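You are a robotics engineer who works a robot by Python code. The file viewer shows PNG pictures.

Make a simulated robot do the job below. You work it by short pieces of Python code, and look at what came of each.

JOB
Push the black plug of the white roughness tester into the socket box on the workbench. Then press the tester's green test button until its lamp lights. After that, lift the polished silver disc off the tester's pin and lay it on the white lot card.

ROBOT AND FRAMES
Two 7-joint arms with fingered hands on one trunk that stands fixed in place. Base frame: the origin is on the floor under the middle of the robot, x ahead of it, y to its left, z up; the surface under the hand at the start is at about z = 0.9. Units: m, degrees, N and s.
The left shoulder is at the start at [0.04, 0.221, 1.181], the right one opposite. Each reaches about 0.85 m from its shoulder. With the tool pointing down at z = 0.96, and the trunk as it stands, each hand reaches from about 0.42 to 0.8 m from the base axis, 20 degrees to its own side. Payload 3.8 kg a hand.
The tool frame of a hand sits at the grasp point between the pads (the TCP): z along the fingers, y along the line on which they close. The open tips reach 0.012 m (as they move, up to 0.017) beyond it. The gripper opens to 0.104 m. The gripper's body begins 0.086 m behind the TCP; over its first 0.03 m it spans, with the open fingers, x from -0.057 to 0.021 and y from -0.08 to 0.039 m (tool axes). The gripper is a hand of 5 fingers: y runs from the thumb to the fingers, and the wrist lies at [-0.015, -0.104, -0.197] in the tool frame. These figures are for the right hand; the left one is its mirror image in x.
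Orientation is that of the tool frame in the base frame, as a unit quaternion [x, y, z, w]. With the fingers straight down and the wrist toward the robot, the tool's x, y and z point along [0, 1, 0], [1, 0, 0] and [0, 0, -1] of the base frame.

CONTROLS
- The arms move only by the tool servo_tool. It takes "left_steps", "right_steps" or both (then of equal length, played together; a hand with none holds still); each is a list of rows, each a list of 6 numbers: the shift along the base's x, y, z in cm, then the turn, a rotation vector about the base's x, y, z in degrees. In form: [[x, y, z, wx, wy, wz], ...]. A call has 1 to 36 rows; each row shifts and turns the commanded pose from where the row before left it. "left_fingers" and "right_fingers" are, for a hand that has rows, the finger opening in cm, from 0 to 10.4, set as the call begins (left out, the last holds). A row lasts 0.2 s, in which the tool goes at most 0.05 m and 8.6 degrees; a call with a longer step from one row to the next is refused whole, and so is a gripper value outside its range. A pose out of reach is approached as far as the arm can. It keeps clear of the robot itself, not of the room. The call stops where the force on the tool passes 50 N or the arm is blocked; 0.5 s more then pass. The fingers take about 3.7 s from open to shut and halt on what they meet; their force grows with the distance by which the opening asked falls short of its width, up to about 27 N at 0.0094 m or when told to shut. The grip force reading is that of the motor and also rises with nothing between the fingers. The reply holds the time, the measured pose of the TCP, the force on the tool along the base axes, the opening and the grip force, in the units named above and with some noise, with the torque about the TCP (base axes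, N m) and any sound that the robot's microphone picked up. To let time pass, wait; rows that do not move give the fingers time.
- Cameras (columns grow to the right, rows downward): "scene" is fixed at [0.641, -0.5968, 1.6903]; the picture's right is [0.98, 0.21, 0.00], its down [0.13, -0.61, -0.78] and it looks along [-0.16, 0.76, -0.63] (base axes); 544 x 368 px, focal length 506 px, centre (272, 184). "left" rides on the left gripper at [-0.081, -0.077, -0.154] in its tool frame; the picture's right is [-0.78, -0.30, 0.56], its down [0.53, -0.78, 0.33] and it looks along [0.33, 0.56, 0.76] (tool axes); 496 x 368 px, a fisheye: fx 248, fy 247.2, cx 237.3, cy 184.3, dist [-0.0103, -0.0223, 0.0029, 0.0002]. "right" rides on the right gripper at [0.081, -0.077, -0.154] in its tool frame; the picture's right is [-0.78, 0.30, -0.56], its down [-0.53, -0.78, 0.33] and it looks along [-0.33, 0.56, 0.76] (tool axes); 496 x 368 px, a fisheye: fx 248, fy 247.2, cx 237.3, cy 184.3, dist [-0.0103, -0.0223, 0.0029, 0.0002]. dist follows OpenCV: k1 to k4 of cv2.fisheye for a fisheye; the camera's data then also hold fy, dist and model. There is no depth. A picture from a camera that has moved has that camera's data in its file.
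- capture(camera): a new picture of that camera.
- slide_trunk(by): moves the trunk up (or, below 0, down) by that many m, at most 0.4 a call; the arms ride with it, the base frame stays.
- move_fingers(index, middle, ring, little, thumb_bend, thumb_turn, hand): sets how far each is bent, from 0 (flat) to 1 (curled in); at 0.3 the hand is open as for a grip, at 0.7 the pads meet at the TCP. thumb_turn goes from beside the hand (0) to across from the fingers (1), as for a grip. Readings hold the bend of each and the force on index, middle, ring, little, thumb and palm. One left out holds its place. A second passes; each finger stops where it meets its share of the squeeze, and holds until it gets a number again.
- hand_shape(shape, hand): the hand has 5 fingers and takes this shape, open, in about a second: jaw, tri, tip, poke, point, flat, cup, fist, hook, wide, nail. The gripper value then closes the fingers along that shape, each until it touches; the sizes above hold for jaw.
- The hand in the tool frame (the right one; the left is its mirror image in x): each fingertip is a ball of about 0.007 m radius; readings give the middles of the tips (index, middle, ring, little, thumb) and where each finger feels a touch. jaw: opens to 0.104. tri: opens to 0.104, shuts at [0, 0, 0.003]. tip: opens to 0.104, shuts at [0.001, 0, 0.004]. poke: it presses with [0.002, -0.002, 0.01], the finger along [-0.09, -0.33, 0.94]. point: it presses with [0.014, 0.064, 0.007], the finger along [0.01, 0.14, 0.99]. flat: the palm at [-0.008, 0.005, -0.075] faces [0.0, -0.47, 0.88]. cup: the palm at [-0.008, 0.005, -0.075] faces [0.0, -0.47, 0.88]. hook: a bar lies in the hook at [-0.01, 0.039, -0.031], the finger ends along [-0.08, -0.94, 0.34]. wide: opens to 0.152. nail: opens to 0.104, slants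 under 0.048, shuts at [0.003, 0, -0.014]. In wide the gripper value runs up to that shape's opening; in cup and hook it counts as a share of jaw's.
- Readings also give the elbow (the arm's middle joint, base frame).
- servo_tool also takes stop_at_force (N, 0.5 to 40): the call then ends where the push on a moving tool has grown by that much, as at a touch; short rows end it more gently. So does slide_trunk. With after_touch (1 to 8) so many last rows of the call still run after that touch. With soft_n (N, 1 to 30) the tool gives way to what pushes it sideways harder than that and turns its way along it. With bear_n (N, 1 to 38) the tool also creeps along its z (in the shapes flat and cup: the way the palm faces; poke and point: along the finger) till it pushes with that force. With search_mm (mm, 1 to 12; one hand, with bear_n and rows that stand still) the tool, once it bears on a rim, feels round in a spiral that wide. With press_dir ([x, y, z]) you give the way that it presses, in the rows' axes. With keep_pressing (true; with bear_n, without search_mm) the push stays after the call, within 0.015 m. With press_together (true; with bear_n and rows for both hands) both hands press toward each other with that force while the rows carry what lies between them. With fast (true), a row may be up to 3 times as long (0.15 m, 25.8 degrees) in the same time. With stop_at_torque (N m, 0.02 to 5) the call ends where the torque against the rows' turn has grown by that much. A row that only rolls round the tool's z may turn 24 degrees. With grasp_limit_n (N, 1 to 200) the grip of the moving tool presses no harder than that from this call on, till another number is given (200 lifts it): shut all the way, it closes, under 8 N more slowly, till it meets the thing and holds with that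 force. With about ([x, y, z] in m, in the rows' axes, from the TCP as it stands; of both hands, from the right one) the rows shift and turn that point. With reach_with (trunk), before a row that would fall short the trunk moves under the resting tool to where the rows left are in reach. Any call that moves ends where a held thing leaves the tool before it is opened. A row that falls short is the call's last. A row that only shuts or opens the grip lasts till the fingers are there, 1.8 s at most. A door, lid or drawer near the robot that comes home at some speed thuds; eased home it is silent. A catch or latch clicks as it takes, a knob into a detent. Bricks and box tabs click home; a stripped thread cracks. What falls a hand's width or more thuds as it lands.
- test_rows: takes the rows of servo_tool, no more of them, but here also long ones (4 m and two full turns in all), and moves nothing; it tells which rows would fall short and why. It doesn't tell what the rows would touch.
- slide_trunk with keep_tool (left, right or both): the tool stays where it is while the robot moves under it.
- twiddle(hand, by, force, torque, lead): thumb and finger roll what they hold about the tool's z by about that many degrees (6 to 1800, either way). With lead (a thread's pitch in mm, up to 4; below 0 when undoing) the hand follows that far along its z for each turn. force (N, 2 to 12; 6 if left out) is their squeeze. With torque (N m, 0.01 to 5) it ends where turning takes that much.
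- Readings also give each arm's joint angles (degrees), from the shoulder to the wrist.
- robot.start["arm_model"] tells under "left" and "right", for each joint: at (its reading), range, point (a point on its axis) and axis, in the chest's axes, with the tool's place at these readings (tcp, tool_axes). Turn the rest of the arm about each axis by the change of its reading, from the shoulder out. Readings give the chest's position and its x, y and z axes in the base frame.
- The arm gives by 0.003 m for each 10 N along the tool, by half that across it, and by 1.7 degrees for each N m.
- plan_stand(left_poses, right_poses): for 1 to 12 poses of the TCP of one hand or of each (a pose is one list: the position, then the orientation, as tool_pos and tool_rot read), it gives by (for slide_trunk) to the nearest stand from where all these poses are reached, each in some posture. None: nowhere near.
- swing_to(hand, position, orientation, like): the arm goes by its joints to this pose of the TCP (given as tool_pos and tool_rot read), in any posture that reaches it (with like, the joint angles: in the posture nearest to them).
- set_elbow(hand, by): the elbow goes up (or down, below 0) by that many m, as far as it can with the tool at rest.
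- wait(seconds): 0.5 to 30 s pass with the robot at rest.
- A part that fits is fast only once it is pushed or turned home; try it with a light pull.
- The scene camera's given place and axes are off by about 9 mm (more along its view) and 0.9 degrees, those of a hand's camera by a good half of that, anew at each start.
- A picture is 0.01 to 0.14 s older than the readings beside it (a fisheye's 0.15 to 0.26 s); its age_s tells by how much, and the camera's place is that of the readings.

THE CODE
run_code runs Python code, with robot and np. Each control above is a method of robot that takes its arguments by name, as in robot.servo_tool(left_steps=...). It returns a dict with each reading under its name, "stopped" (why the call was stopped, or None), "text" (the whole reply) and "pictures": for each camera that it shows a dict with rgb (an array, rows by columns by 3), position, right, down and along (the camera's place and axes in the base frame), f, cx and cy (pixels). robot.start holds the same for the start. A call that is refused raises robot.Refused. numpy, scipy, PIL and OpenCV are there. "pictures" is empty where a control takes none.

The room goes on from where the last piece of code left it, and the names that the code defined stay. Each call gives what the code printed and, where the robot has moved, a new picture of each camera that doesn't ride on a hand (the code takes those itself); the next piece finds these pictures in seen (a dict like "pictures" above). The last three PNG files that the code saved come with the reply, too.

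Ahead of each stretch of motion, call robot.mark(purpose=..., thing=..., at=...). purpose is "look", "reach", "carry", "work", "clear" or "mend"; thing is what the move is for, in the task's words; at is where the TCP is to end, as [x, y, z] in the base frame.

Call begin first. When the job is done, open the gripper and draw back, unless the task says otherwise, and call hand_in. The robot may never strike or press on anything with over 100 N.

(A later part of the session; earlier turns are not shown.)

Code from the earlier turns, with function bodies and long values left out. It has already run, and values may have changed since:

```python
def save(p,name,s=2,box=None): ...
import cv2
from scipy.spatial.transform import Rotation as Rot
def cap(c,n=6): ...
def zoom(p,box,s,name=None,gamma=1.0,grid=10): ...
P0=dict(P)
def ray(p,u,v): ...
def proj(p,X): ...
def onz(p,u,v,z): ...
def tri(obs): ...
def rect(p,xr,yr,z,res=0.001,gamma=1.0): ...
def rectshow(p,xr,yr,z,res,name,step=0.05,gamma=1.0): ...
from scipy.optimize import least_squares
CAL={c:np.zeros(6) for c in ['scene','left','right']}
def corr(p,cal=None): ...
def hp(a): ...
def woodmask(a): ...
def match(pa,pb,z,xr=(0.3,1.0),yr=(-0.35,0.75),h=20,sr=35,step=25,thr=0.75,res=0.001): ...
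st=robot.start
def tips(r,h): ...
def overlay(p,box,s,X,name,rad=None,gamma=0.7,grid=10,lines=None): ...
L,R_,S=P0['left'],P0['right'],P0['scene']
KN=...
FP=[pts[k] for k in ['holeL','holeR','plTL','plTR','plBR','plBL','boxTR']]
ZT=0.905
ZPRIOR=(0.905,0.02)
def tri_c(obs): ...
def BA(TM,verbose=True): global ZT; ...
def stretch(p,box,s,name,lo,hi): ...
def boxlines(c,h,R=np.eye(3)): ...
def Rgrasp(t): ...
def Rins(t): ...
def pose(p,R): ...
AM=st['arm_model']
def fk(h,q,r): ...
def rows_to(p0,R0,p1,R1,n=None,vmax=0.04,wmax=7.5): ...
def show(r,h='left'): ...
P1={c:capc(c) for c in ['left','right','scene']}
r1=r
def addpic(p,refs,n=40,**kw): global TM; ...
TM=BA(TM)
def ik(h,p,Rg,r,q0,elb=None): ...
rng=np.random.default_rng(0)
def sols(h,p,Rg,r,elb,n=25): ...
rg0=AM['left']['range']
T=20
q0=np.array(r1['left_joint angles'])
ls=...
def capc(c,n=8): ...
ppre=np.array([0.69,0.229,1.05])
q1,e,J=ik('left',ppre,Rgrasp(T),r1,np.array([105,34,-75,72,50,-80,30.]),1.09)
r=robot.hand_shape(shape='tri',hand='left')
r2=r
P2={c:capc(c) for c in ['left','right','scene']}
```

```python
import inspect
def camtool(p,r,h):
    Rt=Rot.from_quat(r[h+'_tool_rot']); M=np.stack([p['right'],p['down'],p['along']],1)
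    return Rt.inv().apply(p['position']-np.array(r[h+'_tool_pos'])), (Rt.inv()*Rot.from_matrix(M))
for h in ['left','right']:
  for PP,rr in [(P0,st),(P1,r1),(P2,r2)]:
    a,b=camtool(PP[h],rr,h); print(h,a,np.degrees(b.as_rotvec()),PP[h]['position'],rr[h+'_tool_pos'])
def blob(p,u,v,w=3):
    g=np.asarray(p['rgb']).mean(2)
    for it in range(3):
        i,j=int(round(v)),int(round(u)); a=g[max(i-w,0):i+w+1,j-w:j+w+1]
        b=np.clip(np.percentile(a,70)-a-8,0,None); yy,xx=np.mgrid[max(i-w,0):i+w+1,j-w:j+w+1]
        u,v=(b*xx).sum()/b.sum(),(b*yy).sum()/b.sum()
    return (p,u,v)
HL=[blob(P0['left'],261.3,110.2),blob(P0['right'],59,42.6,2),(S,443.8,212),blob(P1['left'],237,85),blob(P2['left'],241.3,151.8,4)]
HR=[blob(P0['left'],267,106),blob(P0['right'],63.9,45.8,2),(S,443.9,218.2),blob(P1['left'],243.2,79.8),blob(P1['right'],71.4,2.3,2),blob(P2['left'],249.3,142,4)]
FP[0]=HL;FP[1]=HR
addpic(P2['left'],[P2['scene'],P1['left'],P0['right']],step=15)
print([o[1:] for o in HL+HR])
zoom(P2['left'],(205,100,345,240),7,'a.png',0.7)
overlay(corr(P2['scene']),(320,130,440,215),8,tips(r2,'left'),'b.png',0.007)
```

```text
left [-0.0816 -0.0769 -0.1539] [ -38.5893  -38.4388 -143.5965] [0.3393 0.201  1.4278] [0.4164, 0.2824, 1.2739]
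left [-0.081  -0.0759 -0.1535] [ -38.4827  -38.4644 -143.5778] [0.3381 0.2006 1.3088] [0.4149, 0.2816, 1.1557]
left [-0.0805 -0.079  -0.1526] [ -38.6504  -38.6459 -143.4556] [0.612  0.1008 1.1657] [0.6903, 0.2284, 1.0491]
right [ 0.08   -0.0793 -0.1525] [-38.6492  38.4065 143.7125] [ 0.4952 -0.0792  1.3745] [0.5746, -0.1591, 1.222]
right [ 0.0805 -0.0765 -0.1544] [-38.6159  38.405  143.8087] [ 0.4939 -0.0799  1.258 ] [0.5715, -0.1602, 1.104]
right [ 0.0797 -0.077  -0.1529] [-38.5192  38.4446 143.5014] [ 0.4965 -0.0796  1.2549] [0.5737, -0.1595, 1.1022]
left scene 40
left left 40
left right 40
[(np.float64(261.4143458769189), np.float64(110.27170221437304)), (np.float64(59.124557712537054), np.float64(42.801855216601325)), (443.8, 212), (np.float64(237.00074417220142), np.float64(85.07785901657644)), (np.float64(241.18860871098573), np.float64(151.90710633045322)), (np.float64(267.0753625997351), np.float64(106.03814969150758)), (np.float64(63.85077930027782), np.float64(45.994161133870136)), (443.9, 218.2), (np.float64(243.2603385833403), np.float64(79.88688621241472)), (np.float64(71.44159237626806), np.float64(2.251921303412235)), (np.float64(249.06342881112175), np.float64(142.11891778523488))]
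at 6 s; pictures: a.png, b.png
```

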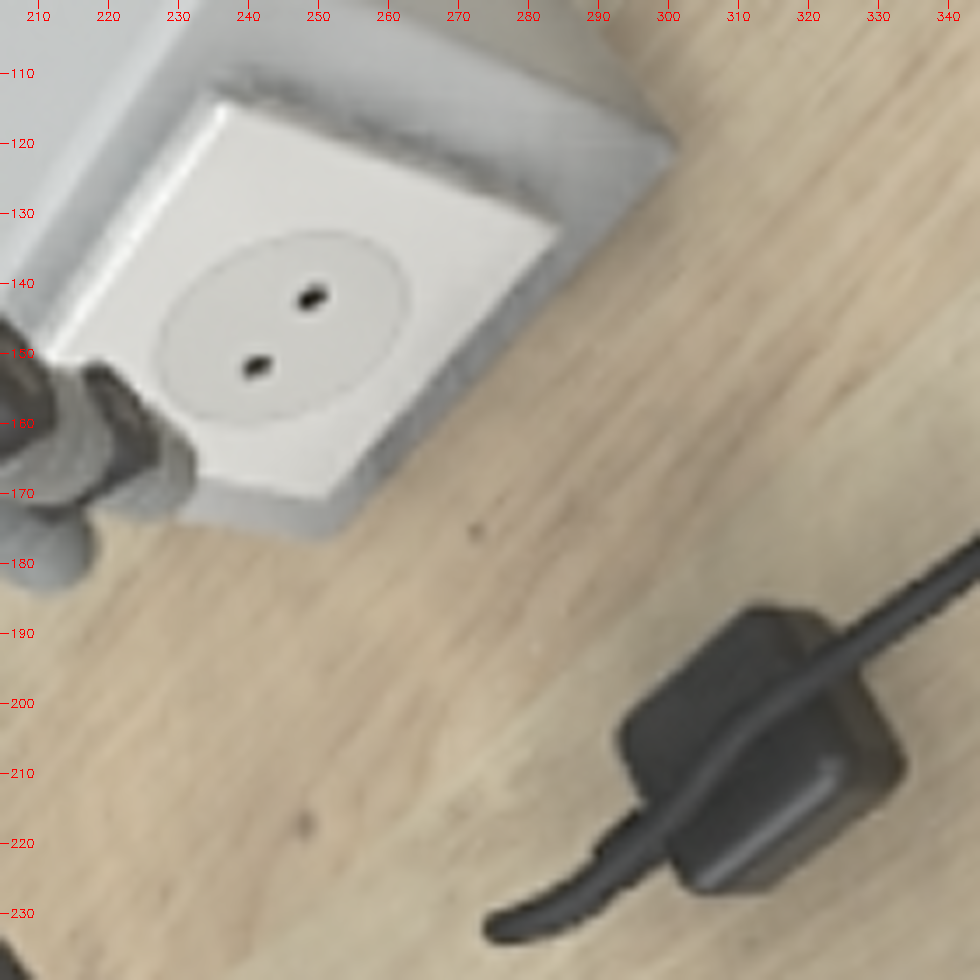

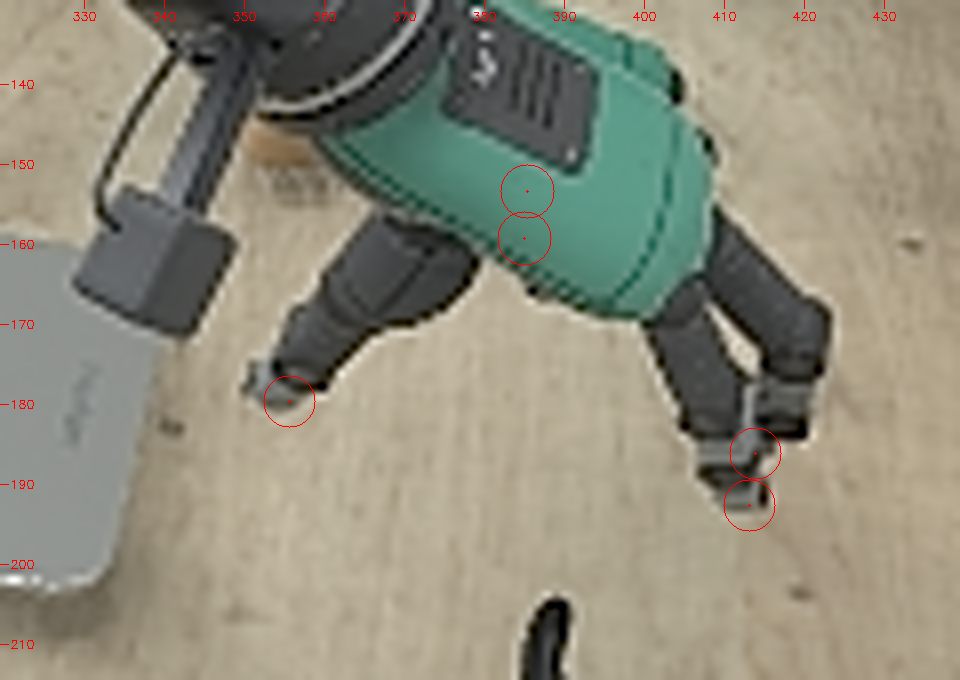

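```python
MOUNT={'left':(np.array([-0.081,-0.077,-0.1537]),Rot.from_rotvec(np.radians([-38.58,-38.47,-143.6]))),
       'right':(np.array([0.081,-0.077,-0.1537]),Rot.from_rotvec(np.radians([-38.58,38.47,143.6])))}
def settool(p,r,sig=0.0005):
    h=p['cam']; Rt=Rot.from_quat(r[h+'_tool_rot']); pt=np.array(r[h+'_tool_pos'])
    if 'orig' not in p: p['orig']={k:p[k] for k in ['position','right','down','along']}
    o=p['orig']; Rc=Rot.from_matrix(np.stack([o['right'],o['down'],o['along']],1))*MOUNT[h][1].inv()
    Rt=Rot.from_rotvec(0.35*(Rc*Rt.inv()).as_rotvec())*Rt
    p['position']=pt+Rt.apply(MOUNT[h][0]); p['right'],p['down'],p['along']=(Rt*MOUNT[h][1]).as_matrix().T
    p['sig']=sig; p['tool']=(pt,Rt); return p
for h in ['left','right']:
    settool(P0[h],st); settool(P1[h],r1,0.0015); settool(P2[h],r2)
def corr(p,cal=None):
    v=CAL[p['cam']]+p.get('d',0) if cal is None else cal[p['cam']]
    M=np.stack([p['right'],p['down'],p['along']],1)
    U,_,Vt=np.linalg.svd(M); M=U@Vt
    M2=M@Rot.from_rotvec(v[3:]).as_matrix()
    q=dict(p); q['position']=p['position']+M@v[:3]; q['right'],q['down'],q['along']=M2.T
    return q
def BA(TM,verbose=True):
    global ZT
    names=['scene','left','right']; pics={}
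    for o in TM+FP:
        for p,u,v in o: pics[id(p)]=p
    for k in KN: pics[id(k[0])]=k[0]
    hp_=[i for i,p in pics.items() if p['cam']!='scene']
    sg=np.array([[pics[i]['sig']]*3+[0.002]*3 for i in hp_])
    G={}
    for o in TM: G.setdefault((id(o[0][0]),id(o[1][0])),[]).append(o)
    GG=[]
    for (a,b),os in G.items():
        pa=pics[a]; M=np.stack([pa['right'],pa['down'],pa['along']],1)
        GG.append((a,b,np.array([ray(*o[0])[1] for o in os])@M,np.array([o[1][1:] for o in os]),0.3*max(1,np.sqrt(len(os)/30))))
    def f(x,parts=False):
        cal={n:x[6*i:6*i+6] for i,n in enumerate(names)}; z=x[18]; Q={}
        for i,p in pics.items():
            if i in hp_:
                k=hp_.index(i); Q[i]=corr(p,{p['cam']:cal[p['cam']]+x[19+6*k:25+6*k]})
            else: Q[i]=corr(p,cal)
        r=[];rt=[]
        for a,b,d,uv,s in GG:
            q=Q[a]; D=d@np.stack([q['right'],q['down'],q['along']])
            X=q['position']+D*((z-q['position'][2])/D[:,2])[:,None]
            e=proj(Q[b],X)-uv; rt.append(e); r.append(e.ravel()/s)
        for o in FP:
            X,_=tri([(Q[id(p)],u,v) for p,u,v in o])
            for p,u,v in o: r.append((proj(Q[id(p)],X)-[u,v])/0.4)
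        rk=[(proj(corr(p,cal),X)-[u,v]) for p,u,v,X,s in KN]
        r+=[e/k[4] for e,k in zip(rk,KN)]
        r.append(cal['scene']/np.array([.007,.007,.014,.016,.016,.016]))
        for n in names[1:]: r.append(cal[n]/np.array([.0035,.0035,.006,.007,.007,.007]))
        r.append([(z-ZPRIOR[0])/ZPRIOR[1]])
        r.append((x[19:].reshape(-1,6)/sg).ravel())
        if parts: return rt,rk,Q
        return np.concatenate(r)
    x0=np.concatenate([CAL[n] for n in names]+[[ZT]]+[pics[i].get('d',np.zeros(6)) for i in hp_])
    s=least_squares(f,x0,loss='soft_l1',f_scale=2,x_scale=0.003,max_nfev=15)
    for i,n in enumerate(names): CAL[n]=s.x[6*i:6*i+6]
    for k,i in enumerate(hp_): pics[i]['d']=s.x[19+6*k:25+6*k]
    ZT=s.x[18]; sd=np.sqrt(np.diag(np.linalg.inv(s.jac.T@s.jac)))
    rt,rk,Q=f(s.x,True)
    if verbose:
        for i,n in enumerate(names): print(n,CAL[n],'sd',sd[6*i:6*i+6])
        print('ZT',ZT,sd[18]); print('med',[round(float(np.median(np.linalg.norm(e,axis=1))),2) for e in rt]); print(np.round(rk,1).tolist()); print(s.x[19:].reshape(-1,6))
    keep=[]
    for ((a,b),os),e in zip(G.items(),rt): keep+=[o for o,ee in zip(os,e) if np.linalg.norm(ee)<1.2]
    return keep
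t2=tips(r2,'left')
KN+=[(P2['scene'],354.5,177.5,t2[4],1.2),(P2['scene'],412.3,190.3,t2[0],1.2)]
TM=BA(TM)
print(tri_c(HL),tri_c(HR))
def rbox_outline(q,c,h,Rb,rad=0.004):
    d=rng.normal(size=(150,3)); d/=np.linalg.norm(d,axis=1)[:,None]
    X=c+Rb.apply(np.sign(d)*(np.array(h)-rad)+d*rad)
    uv=proj(q,X).astype(np.float32); i=cv2.convexHull(uv,returnPoints=False).ravel()
    return X[np.append(i,i[0])]
SIL=[(P2['left'],[(293,204),(297,199),(305,191.3),(311,186.5),(314,185.5),(319,186.6),(322.5,188.5),(328.5,198),(333.8,208),(333,211),(325,218),(315,226.3),(310,227.2),(304,227),(300.5,222.5),(295.5,212.5),(293,207.5)]),
(P1['left'],[(264,108.5),(270,103.6),(275,100),(280,103.5),(286,111),(285.3,113.5),(280,117.3),(274,121.5),(271.5,121.3),(269,118.5)]),
(P1['right'],[(33,34.5),(38,37),(42.3,40),(42.5,45),(36,53),(30,57.5),(25,54.7),(20.7,51.5),(20,45.5),(30.5,35.8)]),
(S,[(396.5,220),(396.3,226),(394,218.3),(383,216.5),(380.5,219),(380,225)])]
DIRS=rng.normal(size=(1500,3)); DIRS/=np.linalg.norm(DIRS,axis=1)[:,None]
def sil_res(q,uvs,c,h,Rb,rad):
    X=c+Rb.apply(np.sign(DIRS)*(np.array(h)-rad)+DIRS*rad); uv=proj(q,X)
    an=np.linspace(0,2*np.pi,720,endpoint=False); N=np.stack([np.cos(an),np.sin(an)])
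    return (np.array(uvs)@N-(uv@N).max(0)).max(1)
def f(x):
    return np.concatenate([sil_res(corr(p),u,x[:3],x[3:6],Rot.from_rotvec([0,0,x[6]]),x[7]) for p,u in SIL])
s=least_squares(f,[0.7195,0.229,0.934,.017,.017,.012,0,.004],x_scale=0.001,diff_step=None); print(s.x,np.round(s.fun,1))
```

```text
scene [ 0.0107  0.0016 -0.0165 -0.0068 -0.0163 -0.0307] sd [0.0017 0.0009 0.0016 0.0007 0.0017 0.0013]
left [ 0.0011 -0.0004  0.0064 -0.0071 -0.0056  0.0042] sd [0.0006 0.0006 0.0008 0.0017 0.0015 0.0017]
right [ 0.0011  0.0046  0.0101 -0.0081  0.0047 -0.008 ] sd [0.0007 0.0007 0.0009 0.0022 0.0019 0.0022]
ZT 0.8998604701233437 0.0009562078866643263
med [0.14, 0.14, 0.19, 0.11, 0.08, 0.2, 0.06, 0.18, 0.12, 0.17, 0.13]
[[0.6, 0.1], [0.7, -0.7], [-0.6, -0.3], [0.3, 1.1], [0.3, -1.1], [0.4, -0.7], [-0.0, -0.1], [0.3, 0.9], [0.8, -0.4], [0.1, 0.2], [-0.9, 0.7], [-0.3, 0.8], [-1.0, 0.7]]
[[ 0.0003  0.     -0.     -0.0013 -0.0008  0.    ]
 [ 0.0001  0.0005 -0.0002  0.0015  0.001   0.0017]
 [-0.0011 -0.0016  0.0025  0.0003  0.0008  0.0001]
 [-0.0019 -0.0021  0.0047 -0.0032 -0.001  -0.0024]
 [-0.0002  0.0001 -0.0001  0.0003 -0.0007  0.0001]]
(array([0.8308, 0.2655, 0.9651]), [[-0.1, -0.1], [-0.2, -0.1], [-0.1, 0.5], [0.0, -0.2], [-0.2, 0.3]]) (array([0.8307, 0.2461, 0.9654]), [[-0.1, -0.1], [-0.1, -0.1], [-0.0, 0.1], [0.1, 0.0], [-0.1, 0.2], [-0.2, 0.0]])
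[0.7197 0.2292 0.9308 0.0175 0.0192 0.0112 0.022  0.0055] [-0.4  0.   0.2 -0.3  0.2  0.2  0.   0.2  0.2 -0.  -0.   0.2 -0.2 -0.
 -0.  -0.1 -0.1  0.   0.1 -0.  -0.7 -0.3 -0.  -0.1 -0.1  0.3  0.2  0.1
  0.3  0.1 -0.2 -0.3 -0.   0.1  0.   0.2  0.  -0.1 -0.3  0.1  0.2  0.2
 -0.3]
at 6 s; pictures: none, as the robot has not moved
```

```python
CMD={'left':(ppre.copy(),Rgrasp(T)),'right':(np.array(r2['right_tool_pos']),Rot.from_quat(r2['right_tool_rot']))}
def meas(r,h): return np.array(r[h+'_tool_pos']),Rot.from_quat(r[h+'_tool_rot'])
def go(h,W,fingers=None,tail=0,**kw):
    p0,R0=CMD[h]; rows=[]
    for w in W:
        p1,R1=np.array(w[0],float),w[1]; rows+=rows_to(p0,R0,p1,R1,n=w[2] if len(w)>2 else None); p0,R0=p1,R1
    rows+=[[0]*6]*tail
    a={h+'_steps':rows}
    if fingers is not None: a[h+'_fingers']=fingers
    r=robot.servo_tool(**a,**kw)
    pm,Rm=meas(r,h)
    print('err',(pm-p0)*1000,np.degrees((Rm*R0.inv()).as_rotvec()))
    CMD[h]=(p0,R0) if not r['stopped'] else (pm,Rm)
    return r
r=go('left',[([0.7197,0.226,0.975],Rgrasp(T),7)],fingers=5.6,tail=2); show(r)
r3=r; P3={c:capc(c) for c in ['left','right','scene']}
for h in ['left','right']: settool(P3[h],r3)
print(tips(r,'left'))
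PC=np.array([0.7197,0.2292,0.9308]); PH=np.array([.0175,.018,.0115])
overlay(corr(P3['left']),(180,110,360,300),5,tips(r,'left'),'a.png',0.007,lines=boxlines(PC,PH))
overlay(corr(P3['scene']),(310,160,440,260),7,tips(r,'left'),'b.png',0.007)
save(P3['right'],'c.png',2)
```

```text
err [-0.8  1.4  0.2] [-0.2094  0.2253  0.122 ]
stopped None t 8.1
  tool_pos [0.7189, 0.2274, 0.9752]
  tool_rot [0.696, 0.697, 0.12, -0.123]
  ft_force [0.1, -0.2, -0.5]
  wrist_torque [-0.02, 0.02, 0.0]
  grip_width 0.0561
  grip_force 0.0
  bend [0.49, 0.49, 0.95, 0.96, 0.48, 1.0]
  finger forces [0.0, 0.0, 0.0, 0.1, 0.0, 0.0]
  fingertips [[-0.0091, 0.0353, 0.0039], [0.0094, 0.0356, 0.0038], [0.0248, -0.0067, -0.0551], [0.0362, -0.0083, -0.0619], [0.0003, -0.0365, 0.0033]]
  joint angles [104.4, 29.2, -66.9, 68.8, 45.1, -88.8, 24.6]
  elbow [0.3558, 0.3399, 1.0554]
  chest [0.0472, -0.0, 1.0567]
  * left_mean force [-0.9, -0.12, -0.75]
  * right_mean force [0.25, 0.19, -0.11]
  * left joints allow a turn about the tool's z of [60.0, -70.0]
[[0.7542 0.2202 0.9683]
 [0.7545 0.2376 0.9747]
 [0.7124 0.2321 1.0355]
 [0.7108 0.2405 1.0457]
 [0.6824 0.2287 0.9723]]
at 8 s; pictures: scene, a.png, b.png, c.png
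```

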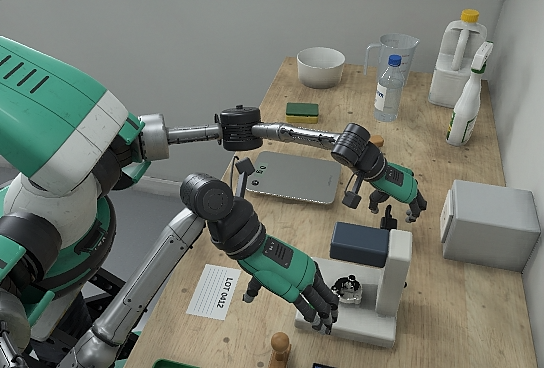

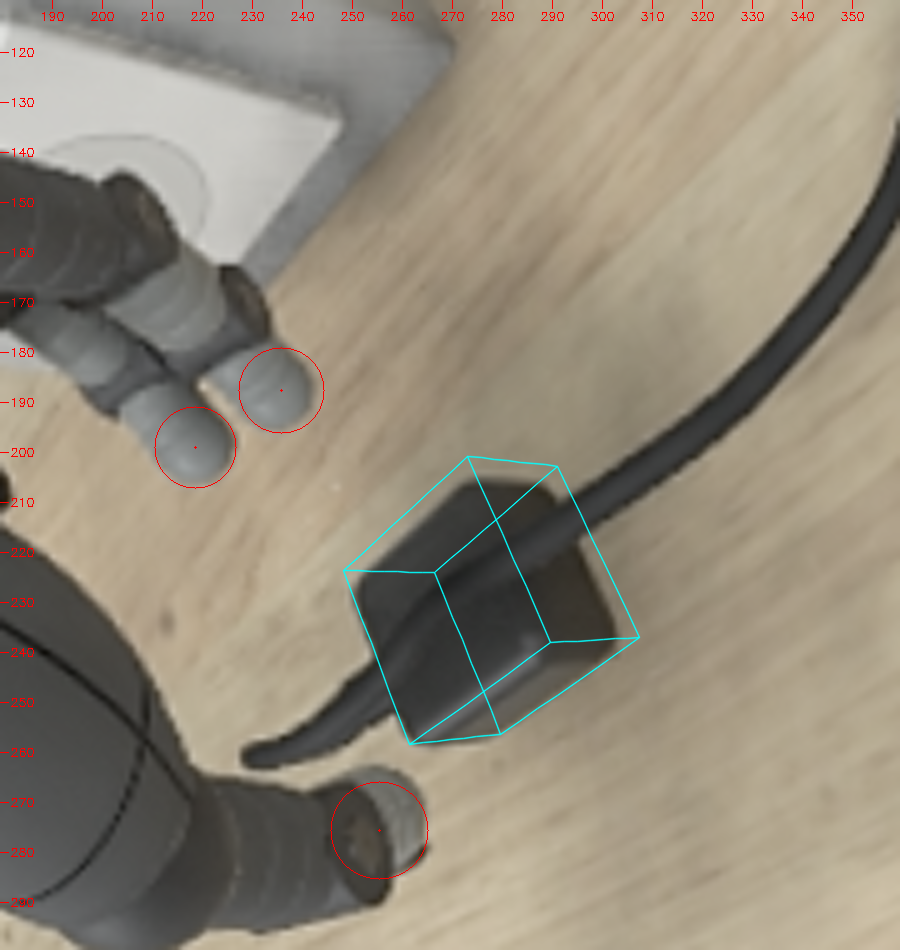

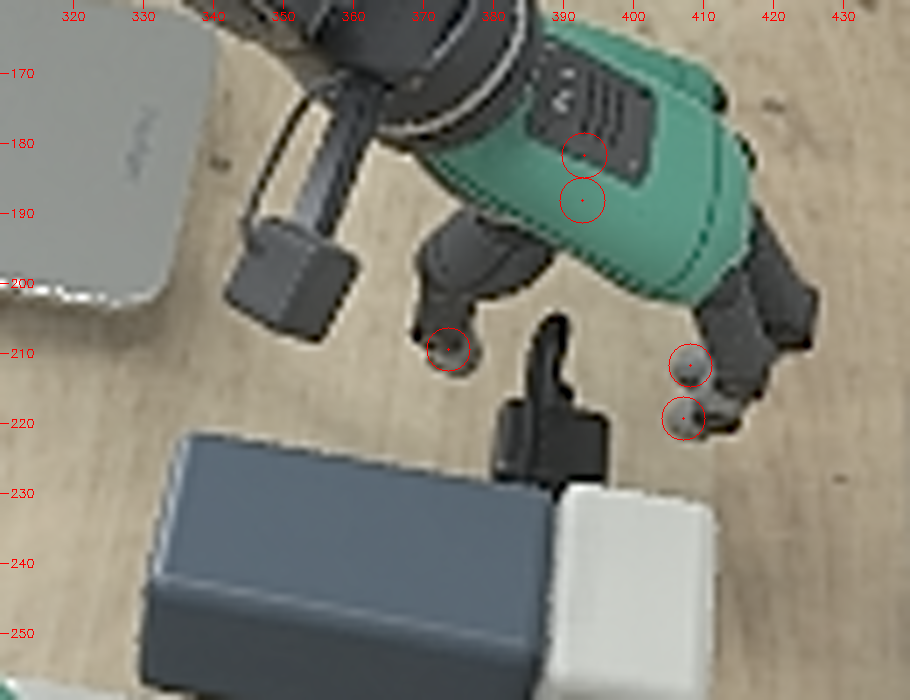

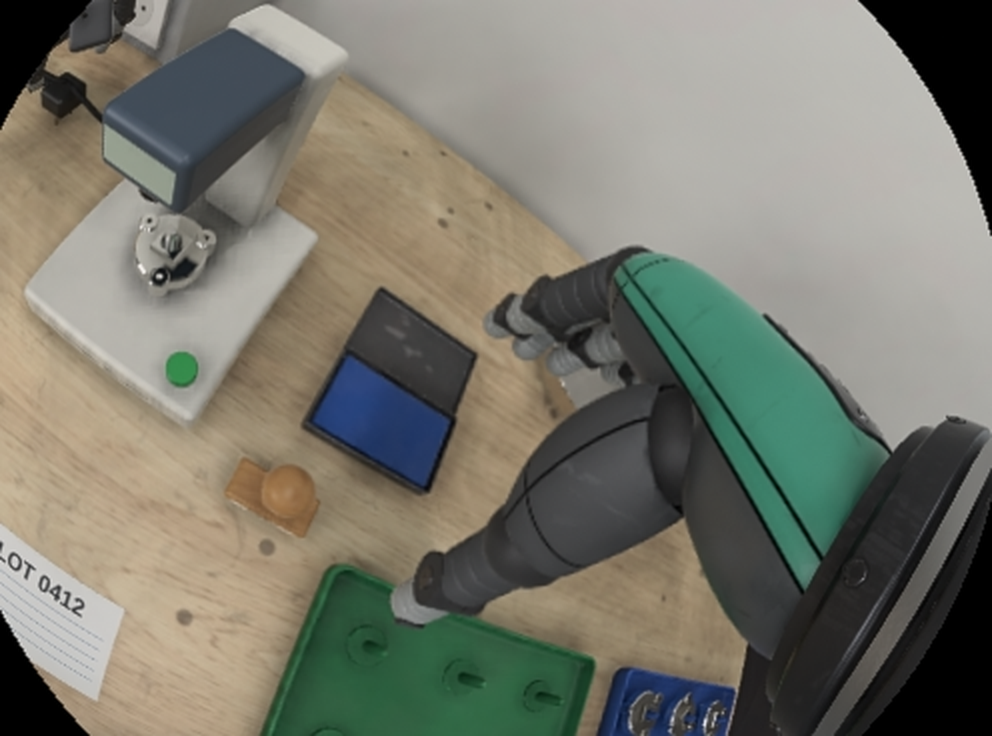

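```python
r=go('left',[([0.7200,0.2277,0.9363],Rgrasp(T),5)],tail=2,stop_at_force=6); show(r)
r4=r; P4={c:capc(c) for c in ['left','right','scene']}
for h in ['left','right']: settool(P4[h],r4)
print(tips(r,'left'))
overlay(corr(P4['left']),(190,160,320,300),7,tips(r,'left'),'a.png',0.007,lines=boxlines(PC,PH))
overlay(corr(P4['right']),(0,10,70,80),12,tips(r,'left'),'b.png',0.007)
```

```text
err [-0.1 -1.6  0. ] [-0.2094  0.2253  0.122 ]
stopped None t 10.3
  tool_pos [0.7199, 0.2261, 0.9363]
  tool_rot [0.696, 0.697, 0.12, -0.123]
  ft_force [0.4, 0.0, 0.4]
  wrist_torque [0.0, 0.0, 0.0]
  grip_width 0.0561
  grip_force 0.0
  bend [0.49, 0.49, 0.95, 0.96, 0.48, 1.0]
  finger forces [0.0, 0.1, 0.1, 0.1, 0.1, 0.0]
  fingertips [[-0.0091, 0.0353, 0.0039], [0.0094, 0.0356, 0.0038], [0.0248, -0.0067, -0.0551], [0.0362, -0.0083, -0.0619], [0.0003, -0.0365, 0.0033]]
  joint angles [101.0, 30.9, -68.9, 71.3, 44.3, -85.8, 27.5]
  elbow [0.3507, 0.3476, 1.0399]
  chest [0.0472, -0.0, 1.0571]
  * left_mean force [-0.06, 0.12, -0.29]
  * right_mean force [-0.07, -0.37, -0.41]
  * left joints allow a turn about the tool's z of [70.0, -70.0]
[[0.7552 0.2189 0.9294]
 [0.7555 0.2363 0.9358]
 [0.7134 0.2308 0.9966]
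 [0.7118 0.2392 1.0068]
 [0.6834 0.2274 0.9334]]
at 10 s; pictures: scene, a.png, b.png
```

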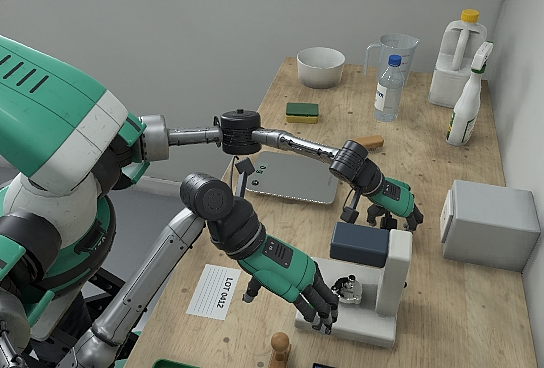

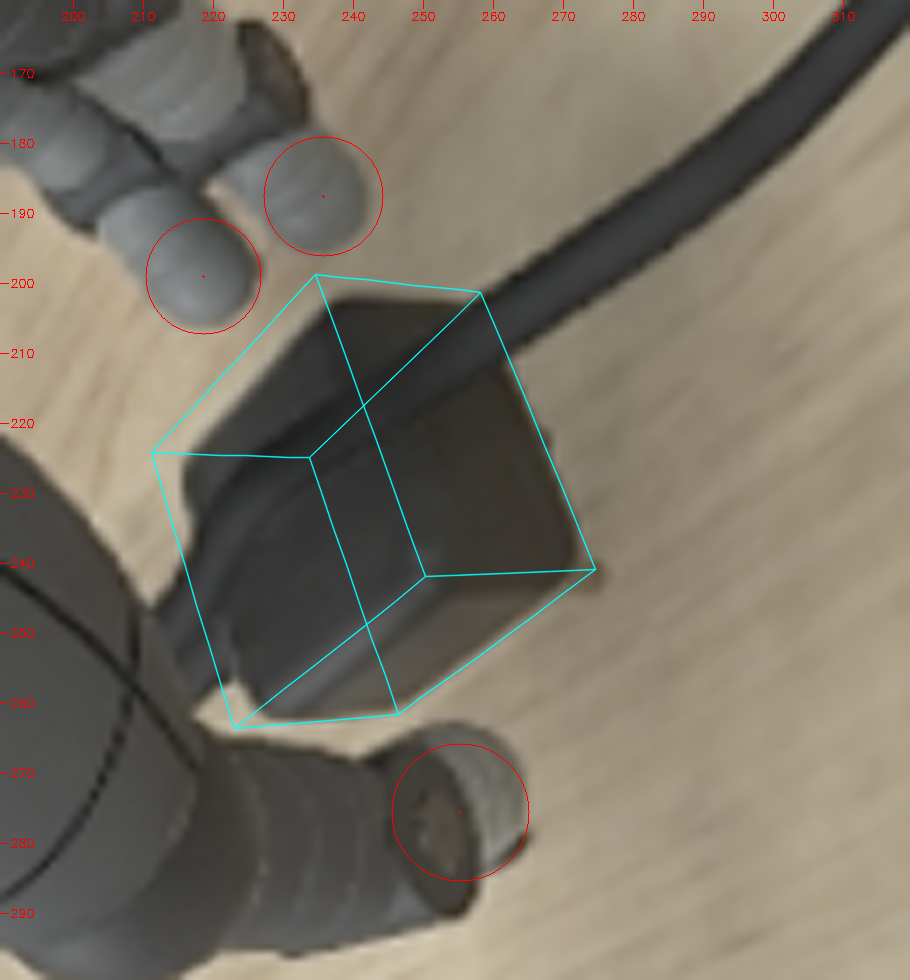

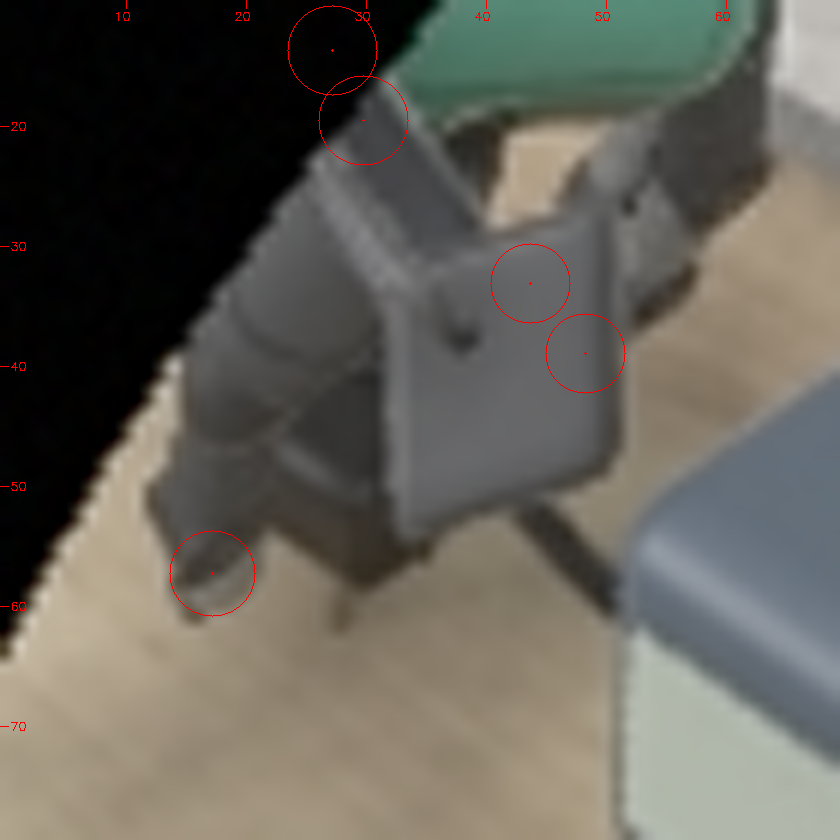

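```python
r=go('left',[([0.7200,0.2290,0.9360],Rgrasp(T),1)],fingers=0,tail=8,grasp_limit_n=12); show(r)
r5=r; P5={c:capc(c) for c in ['left','right']}
for h in ['left','right']: settool(P5[h],r5)
print(tips(r,'left'))
overlay(corr(P5['left']),(190,160,320,300),7,tips(r,'left'),'a.png',0.007,lines=boxlines(PC,PH))
overlay(corr(P5['right']),(0,10,70,80),12,tips(r,'left'),'b.png',0.007)
```

```text
err [-2.4 -0.4  0.2] [-0.2094  0.2253  0.122 ]
stopped None t 13.0
  tool_pos [0.7176, 0.2286, 0.9362]
  tool_rot [0.696, 0.697, 0.12, -0.123]
  ft_force [0.4, 0.6, -1.0]
  wrist_torque [0.02, -0.01, -0.01]
  grip_width 0.0314
  grip_force 11.7
  bend [0.59, 0.59, 1.0, 1.0, 0.57, 1.0]
  finger forces [5.6, 5.7, 0.1, 0.1, 11.3, 0.0]
  fingertips [[-0.0093, 0.0214, 0.004], [0.0085, 0.0209, 0.0036], [0.0254, -0.0045, -0.0642], [0.0375, -0.0065, -0.0699], [-0.001, -0.0239, 0.0032]]
  joint angles [101.0, 31.1, -68.8, 71.5, 44.4, -85.7, 27.4]
  elbow [0.3481, 0.3491, 1.039]
  chest [0.0473, -0.0, 1.0571]
  * left_mean force [0.1, -0.14, 0.02]
  * left_touch [[-0.009, 0.0172, 0.0047], [0.0096, 0.0171, 0.0042], None, None, [-0.0008, -0.0189, 0.0036]]
  * right_mean force [-0.06, 0.06, -0.04]
  * left joints allow a turn about the tool's z of [60.0, -80.0]
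[[0.739  0.2212 0.9292]
 [0.7385 0.2379 0.9356]
 [0.7134 0.2308 1.0052]
 [0.7114 0.2402 1.0147]
 [0.6937 0.2287 0.9329]]
at 13 s; pictures: scene, a.png, b.png
```

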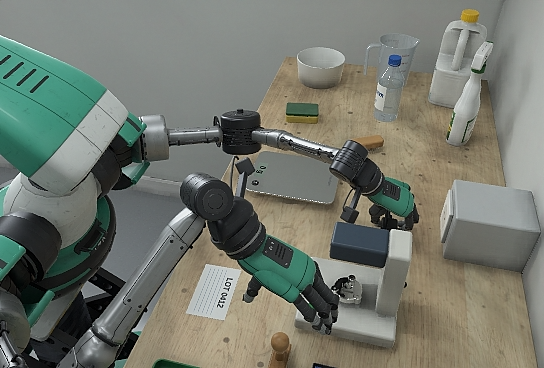

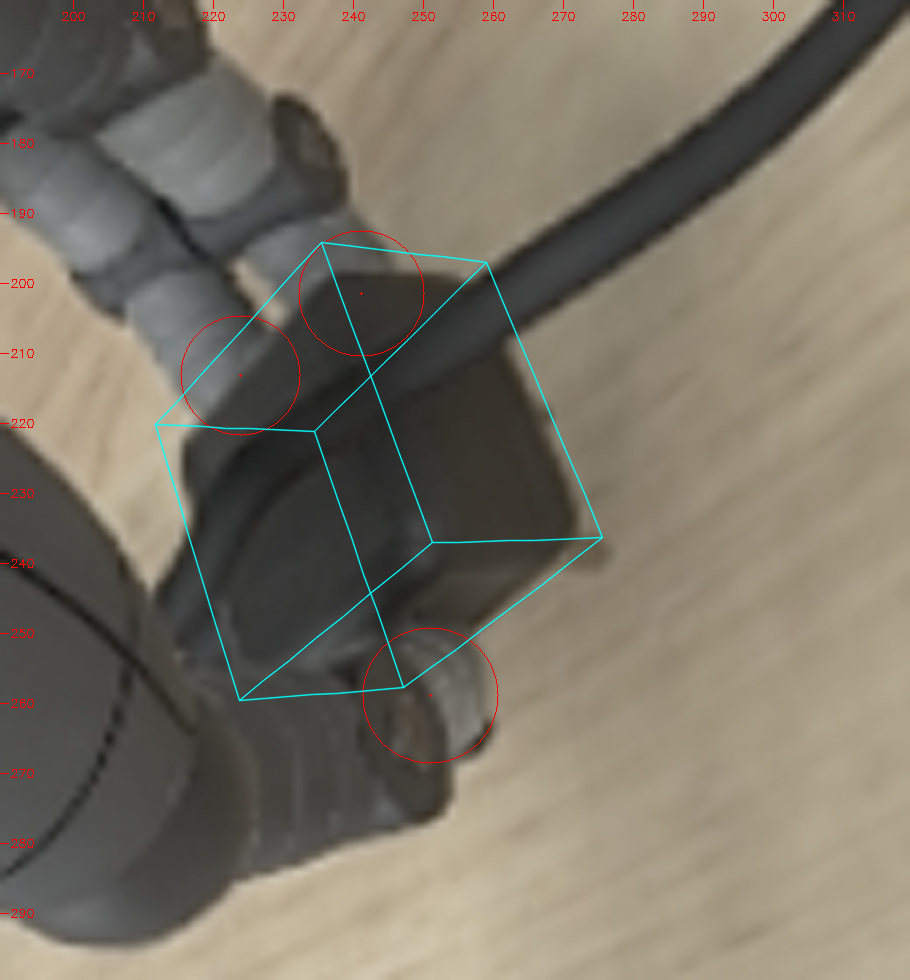

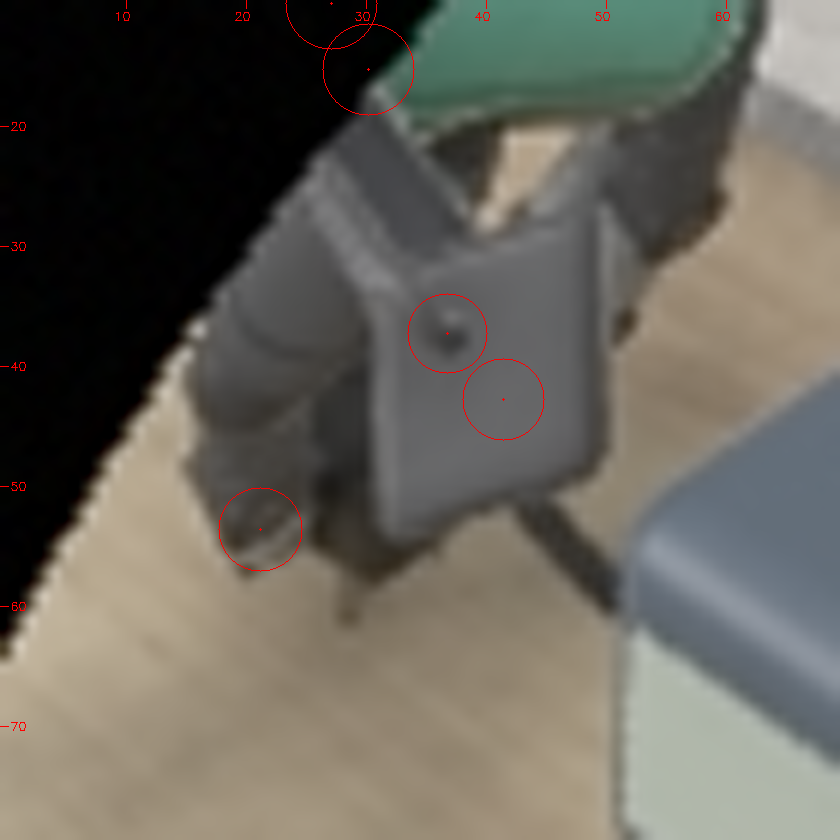

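```python
from scipy.spatial.transform import Slerp
def boxdist(p,lo,hi): return np.linalg.norm(np.maximum(np.maximum(np.array(lo)-p,p-np.array(hi)),0))
HEAD=([0.612,-0.008,1.052],[0.71,0.048,1.09]); COL=([0.708,-0.012,0.93],[0.746,0.054,1.092]); BASE=([0.571,-0.058,0.9],[0.752,0.098,0.935])
def slerp(R0,R1,s): return Rot.from_rotvec((R1*R0.inv()).as_rotvec()*s)*R0
def bez(Ps,s):
    Ps=[np.array(p,float) for p in Ps]
    while len(Ps)>1: Ps=[a+(b-a)*s for a,b in zip(Ps[:-1],Ps[1:])]
    return Ps[0]
p0,R0=CMD['left']
W=[(p0+[0,0,0.006],R0,1),(p0+[0,0.001,0.016],R0,1)]
N=20
for i in range(1,N+1):
    s=i/N
    W.append((bez([p0+[0,0.001,0.016],[0.722,0.245,1.01],[0.745,0.262,0.985],[0.772,0.255,0.967]],s),slerp(R0,Rins(T),s),1))
q=np.array(r5['left_joint angles'])
for p,Rg,_ in W:
    q,e,J=ik('left',p,Rg,r5,q)
    cam=p+Rg.apply([-.088,-.089,-.171]); wr=p+Rg.apply([.015,-.104,-.197])
    print(p,np.round(q),'elb',J[3],'cam %.3f wr %.3f'%(boxdist(cam,*HEAD),boxdist(wr,*HEAD)),wr)
def test(h,W):
    p0,R0=CMD[h]; rows=[]
    for w in W: rows+=rows_to(p0,R0,w[0],w[1],n=1); p0,R0=np.array(w[0]),w[1]
    print(robot.test_rows(**{h+'_steps':rows})['text'])
test('left',W+[([0.82,0.255,0.966],Rins(T))])
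```

```text
[0.72  0.229 0.942] [102.  31. -69.  71.  44. -86.  27.] elb [0.3504 0.3477 1.0404] cam 0.040 wr 0.135 [0.616  0.1757 1.1322]
[0.72  0.23  0.952] [102.  31. -68.  71.  45. -87.  26.] elb [0.351  0.3466 1.045 ] cam 0.041 wr 0.139 [0.616  0.1767 1.1422]
[0.7205 0.2323 0.9601] [102.  33. -67.  73.  44. -86.  32.] elb [0.3466 0.3553 1.043 ] cam 0.046 wr 0.147 [0.6081 0.1838 1.1469]
[0.7212 0.2345 0.967 ] [101.  34. -66.  76.  42. -86.  37.] elb [0.3423 0.3633 1.0403] cam 0.053 wr 0.155 [0.6005 0.1902 1.1495]
[0.7223 0.2368 0.9728] [100.  36. -64.  78.  41. -85.  43.] elb [0.338  0.3706 1.0369] cam 0.060 wr 0.161 [0.5932 0.1958 1.1504]
[0.7236 0.239  0.9776] [ 99.  37. -63.  81.  39. -84.  49.] elb [0.3338 0.3772 1.033 ] cam 0.068 wr 0.166 [0.5864 0.2006 1.1495]
[0.7252 0.2412 0.9813] [ 98.  39. -62.  83.  37. -83.  55.] elb [0.3297 0.383  1.0286] cam 0.076 wr 0.170 [0.58   0.2045 1.147 ]
[0.727  0.2433 0.9842] [ 96.  40. -61.  85.  35. -83.  61.] elb [0.3259 0.3881 1.0238] cam 0.083 wr 0.172 [0.5743 0.2074 1.143 ]
[0.7291 0.2454 0.9863] [ 95.  41. -60.  87.  33. -82.  67.] elb [0.3224 0.3923 1.0186] cam 0.089 wr 0.174 [0.5691 0.2093 1.1378]
[0.7314 0.2473 0.9875] [ 93.  41. -59.  88.  30. -82.  73.] elb [0.3193 0.3955 1.0131] cam 0.095 wr 0.174 [0.5647 0.2103 1.1314]
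[0.7339 0.2491 0.9881] [ 92.  42. -59.  90.  27. -81.  80.] elb [0.3166 0.3978 1.0073] cam 0.101 wr 0.173 [0.5611 0.2103 1.124 ]
[0.7366 0.2508 0.988 ] [ 90.  42. -58.  91.  24. -81.  86.] elb [0.3145 0.3991 1.0012] cam 0.105 wr 0.172 [0.5582 0.2093 1.1157]
[0.7395 0.2522 0.9874] [ 88.  42. -57.  92.  21. -81.  93.] elb [0.313  0.3993 0.9949] cam 0.109 wr 0.170 [0.5563 0.2073 1.1067]
[0.7426 0.2535 0.9862] [ 87.  42. -57.  92.  18. -81.  99.] elb [0.3122 0.3984 0.9884] cam 0.113 wr 0.167 [0.5552 0.2044 1.0972]
[0.7458 0.2546 0.9846] [ 85.  41. -56.  93.  14. -81. 106.] elb [0.312  0.3962 0.9818] cam 0.115 wr 0.163 [0.5551 0.2005 1.0873]
[0.7492 0.2555 0.9827] [ 84.  41. -56.  93.  11. -82. 112.] elb [0.3126 0.3928 0.9751] cam 0.117 wr 0.158 [0.556  0.1957 1.0772]
[0.7528 0.2562 0.9804] [ 82.  40. -56.  92.   7. -82. 119.] elb [0.3139 0.3882 0.9684] cam 0.119 wr 0.152 [0.5578 0.1901 1.067 ]
[0.7564 0.2565 0.9779] [ 81.  38. -55.  91.   4. -83. 125.] elb [0.3157 0.3823 0.9619] cam 0.120 wr 0.145 [0.5607 0.1837 1.0569]
[0.7602 0.2566 0.9753] [ 80.  36. -55.  90.   0. -84. 131.] elb [0.3182 0.3751 0.9555] cam 0.121 wr 0.137 [0.5645 0.1765 1.047 ]
[0.764  0.2564 0.9725] [ 79.  34. -55.  88.  -3. -85. 137.] elb [0.3213 0.3665 0.9496] cam 0.121 wr 0.129 [0.5693 0.1686 1.0375]
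[0.768  0.2559 0.9697] [ 78.  32. -55.  86.  -6. -85. 143.] elb [0.3248 0.3568 0.9442] cam 0.120 wr 0.120 [0.5751 0.1601 1.0286]
[0.772 0.255 0.967] [ 78.  30. -54.  84.  -9. -86. 149.] elb [0.3288 0.3456 0.9394] cam 0.119 wr 0.112 [0.5818 0.151  1.0203]
every row is in reach
left fingertips at the last pose, as now bent (base frame): [[0.827, 0.277, 0.973], [0.821, 0.276, 0.957], [0.75, 0.25, 0.965], [0.741, 0.249, 0.956], [0.823, 0.231, 0.966]]
at 13 s; pictures: scene
```

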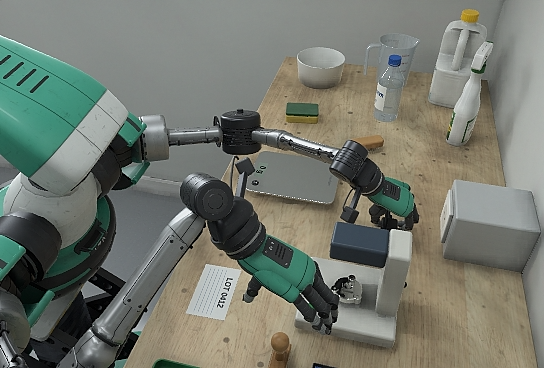

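```python
robot.mark(purpose='carry',thing='black plug',at=[0.772,0.255,0.967])
r=go('left',W[:10],fingers=0,grasp_limit_n=24); show(r)
r6=r; P6={c:capc(c) for c in ['left','right']}
for h in ['left','right']: settool(P6[h],r6)
zoom(P6['left'],(190,160,320,300),7,'a.png',0.7)
save(P6['left'],'b.png',2)
for ez in (r['left_elbow'][2],1.06,1.08,1.10):
    q=np.array(r['left_joint angles']); 
    for k in range(2): q,e,J=ik('left',W[9][0],W[9][1],r,q,ez)
    for p,Rg,_ in W[10:]+[(np.array([x,0.255,0.966]),Rins(T),1) for x in(0.79,0.815)]: q,e,J=ik('left',p,Rg,r,q)
    print(ez,np.round(q),J[3])
```

```text
err [-0.592 -1.096  0.38 ] [-0.1358 -0.3277  0.1812]
stopped None t 15.5
  tool_pos [0.7308, 0.2462, 0.9879]
  tool_rot [0.471, 0.858, 0.084, 0.189]
  ft_force [1.7, -2.4, -2.5]
  wrist_torque [0.13, 0.0, 0.12]
  grip_width 0.0245
  grip_force 24.4
  bend [0.6, 0.6, 1.0, 1.0, 0.57, 1.0]
  finger forces [11.8, 12.4, 0.0, 0.1, 22.1, 0.0]
  fingertips [[-0.0091, 0.0202, 0.0034], [0.0085, 0.0196, 0.0039], [0.0254, -0.0032, -0.0652], [0.0367, -0.0052, -0.0706], [-0.0012, -0.0241, 0.0037]]
  joint angles [93.6, 41.6, -59.8, 88.6, 30.3, -81.4, 73.9]
  elbow [0.319, 0.3925, 1.0133]
  chest [0.0477, -0.0002, 1.0569]
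  * left_touch [[-0.0094, 0.0161, 0.0039], [0.0087, 0.0143, 0.0039], None, None, [-0.0013, -0.0196, 0.0032]]
  * left joints allow a turn about the tool's z of [120.0, -80.0]
1.0133 [ 82.  24. -55.  69. -10. -79. 149.] [0.3475 0.3158 0.9528]
1.06 [ 93.  28. -74.  69.   3. -80. 159.] [0.352  0.3339 0.9952]
1.08 [ 98.  29. -82.  69.   9. -79. 163.] [0.3535 0.3377 1.0154]
1.1 [103.  29. -90.  69.  14. -79. 167.] [0.3546 0.3387 1.0341]
at 15 s; pictures: scene, a.png, b.png
```

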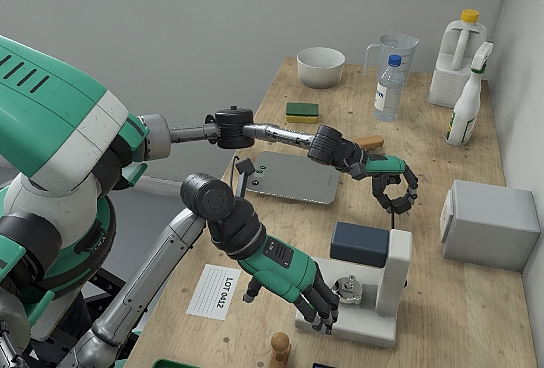

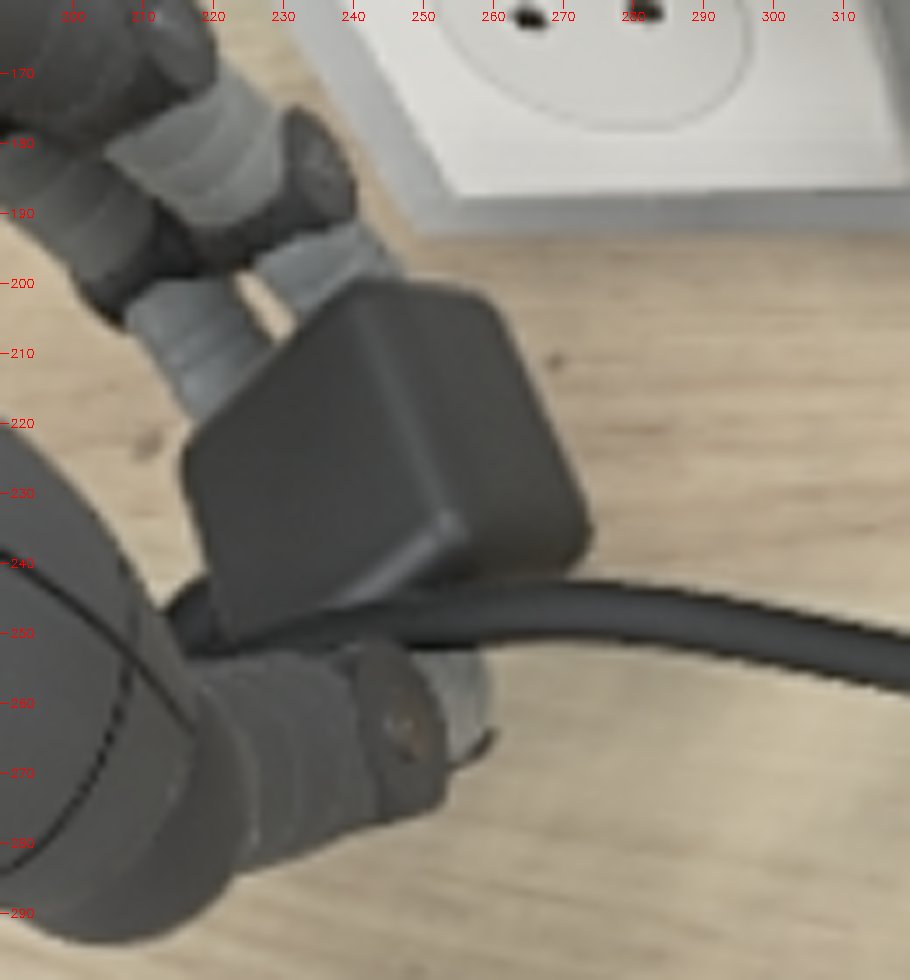

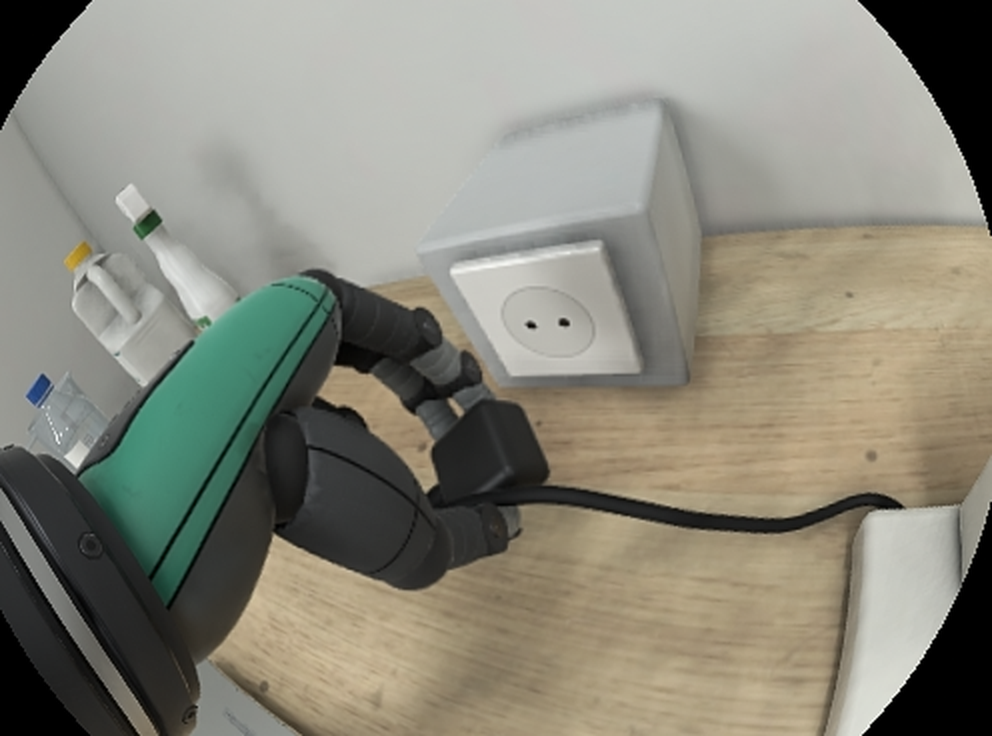

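```python
r=robot.set_elbow(hand='left',by=0.065); show(r)
r6b=r; P6b=settool(capc('left'),r)
assert r['left_elbow'][2]>1.06
r=go('left',W[10:],tail=2); show(r)
r7=r; P7={c:capc(c) for c in ['left','right','scene']}
for h in ['left','right']: settool(P7[h],r7)
zoom(P7['left'],(190,160,340,300),7,'a.png',0.7)
zoom(P7['scene'],(395,190,465,260),14,'b.png',0.7,5)
zoom(P7['right'],(10,0,90,60),12,'c.png',0.7)
```

```text
stopped None t 16.5
  tool_pos [0.7307, 0.2457, 0.9884]
  tool_rot [0.473, 0.857, 0.085, 0.187]
  ft_force [0.2, -2.0, -2.3]
  wrist_torque [0.1, -0.01, 0.07]
  grip_width 0.0245
  grip_force 23.7
  bend [0.6, 0.6, 1.0, 1.0, 0.57, 1.0]
  finger forces [11.9, 12.3, 0.0, 0.0, 21.9, 0.0]
  fingertips [[-0.0091, 0.0202, 0.0034], [0.0085, 0.0196, 0.0039], [0.0254, -0.0032, -0.0652], [0.0367, -0.0052, -0.0706], [-0.0012, -0.0241, 0.0037]]
  joint angles [111.9, 45.6, -85.2, 88.5, 42.3, -74.3, 83.9]
  elbow [0.3105, 0.4101, 1.0761]
  chest [0.0475, -0.0004, 1.057]
  * left_touch [[-0.0091, 0.0164, 0.0042], [0.0092, 0.0145, 0.0043], None, None, [-0.0014, -0.0202, 0.003]]
err [0.6 0.9 1.8] [ 0.2909  0.1098 -0.2158]
stopped None t 19.5
  tool_pos [0.7726, 0.2559, 0.9688]
  tool_rot [0.003, 0.82, 0.001, 0.573]
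  ft_force [-0.5, -0.6, -1.0]
  wrist_torque [0.06, 0.01, -0.03]
  grip_width 0.0239
  grip_force 23.7
  bend [0.6, 0.6, 1.0, 1.0, 0.57, 1.0]
  finger forces [11.9, 13.3, 0.0, 0.0, 21.2, 0.1]
  fingertips [[-0.0091, 0.0202, 0.0034], [0.0085, 0.0196, 0.0039], [0.0254, -0.0032, -0.0652], [0.0367, -0.0052, -0.0706], [0.001, -0.0248, 0.003]]
  joint angles [96.0, 36.3, -80.6, 84.1, 8.1, -86.5, 163.3]
  elbow [0.3329, 0.3687, 1.0096]
  chest [0.0466, 0.0002, 1.0557]
  * left_mean force [-0.34, -0.41, -0.92]
  * left_touch [[-0.009, 0.0159, 0.0035], [0.0089, 0.0154, 0.0037], None, None, [0.0007, -0.0196, 0.0037]]
  * right_mean force [-0.21, -0.28, 0.09]
  * left joints allow a turn about the tool's z of [170.0, -120.0]
at 19 s; pictures: scene, a.png, b.png, c.png
```

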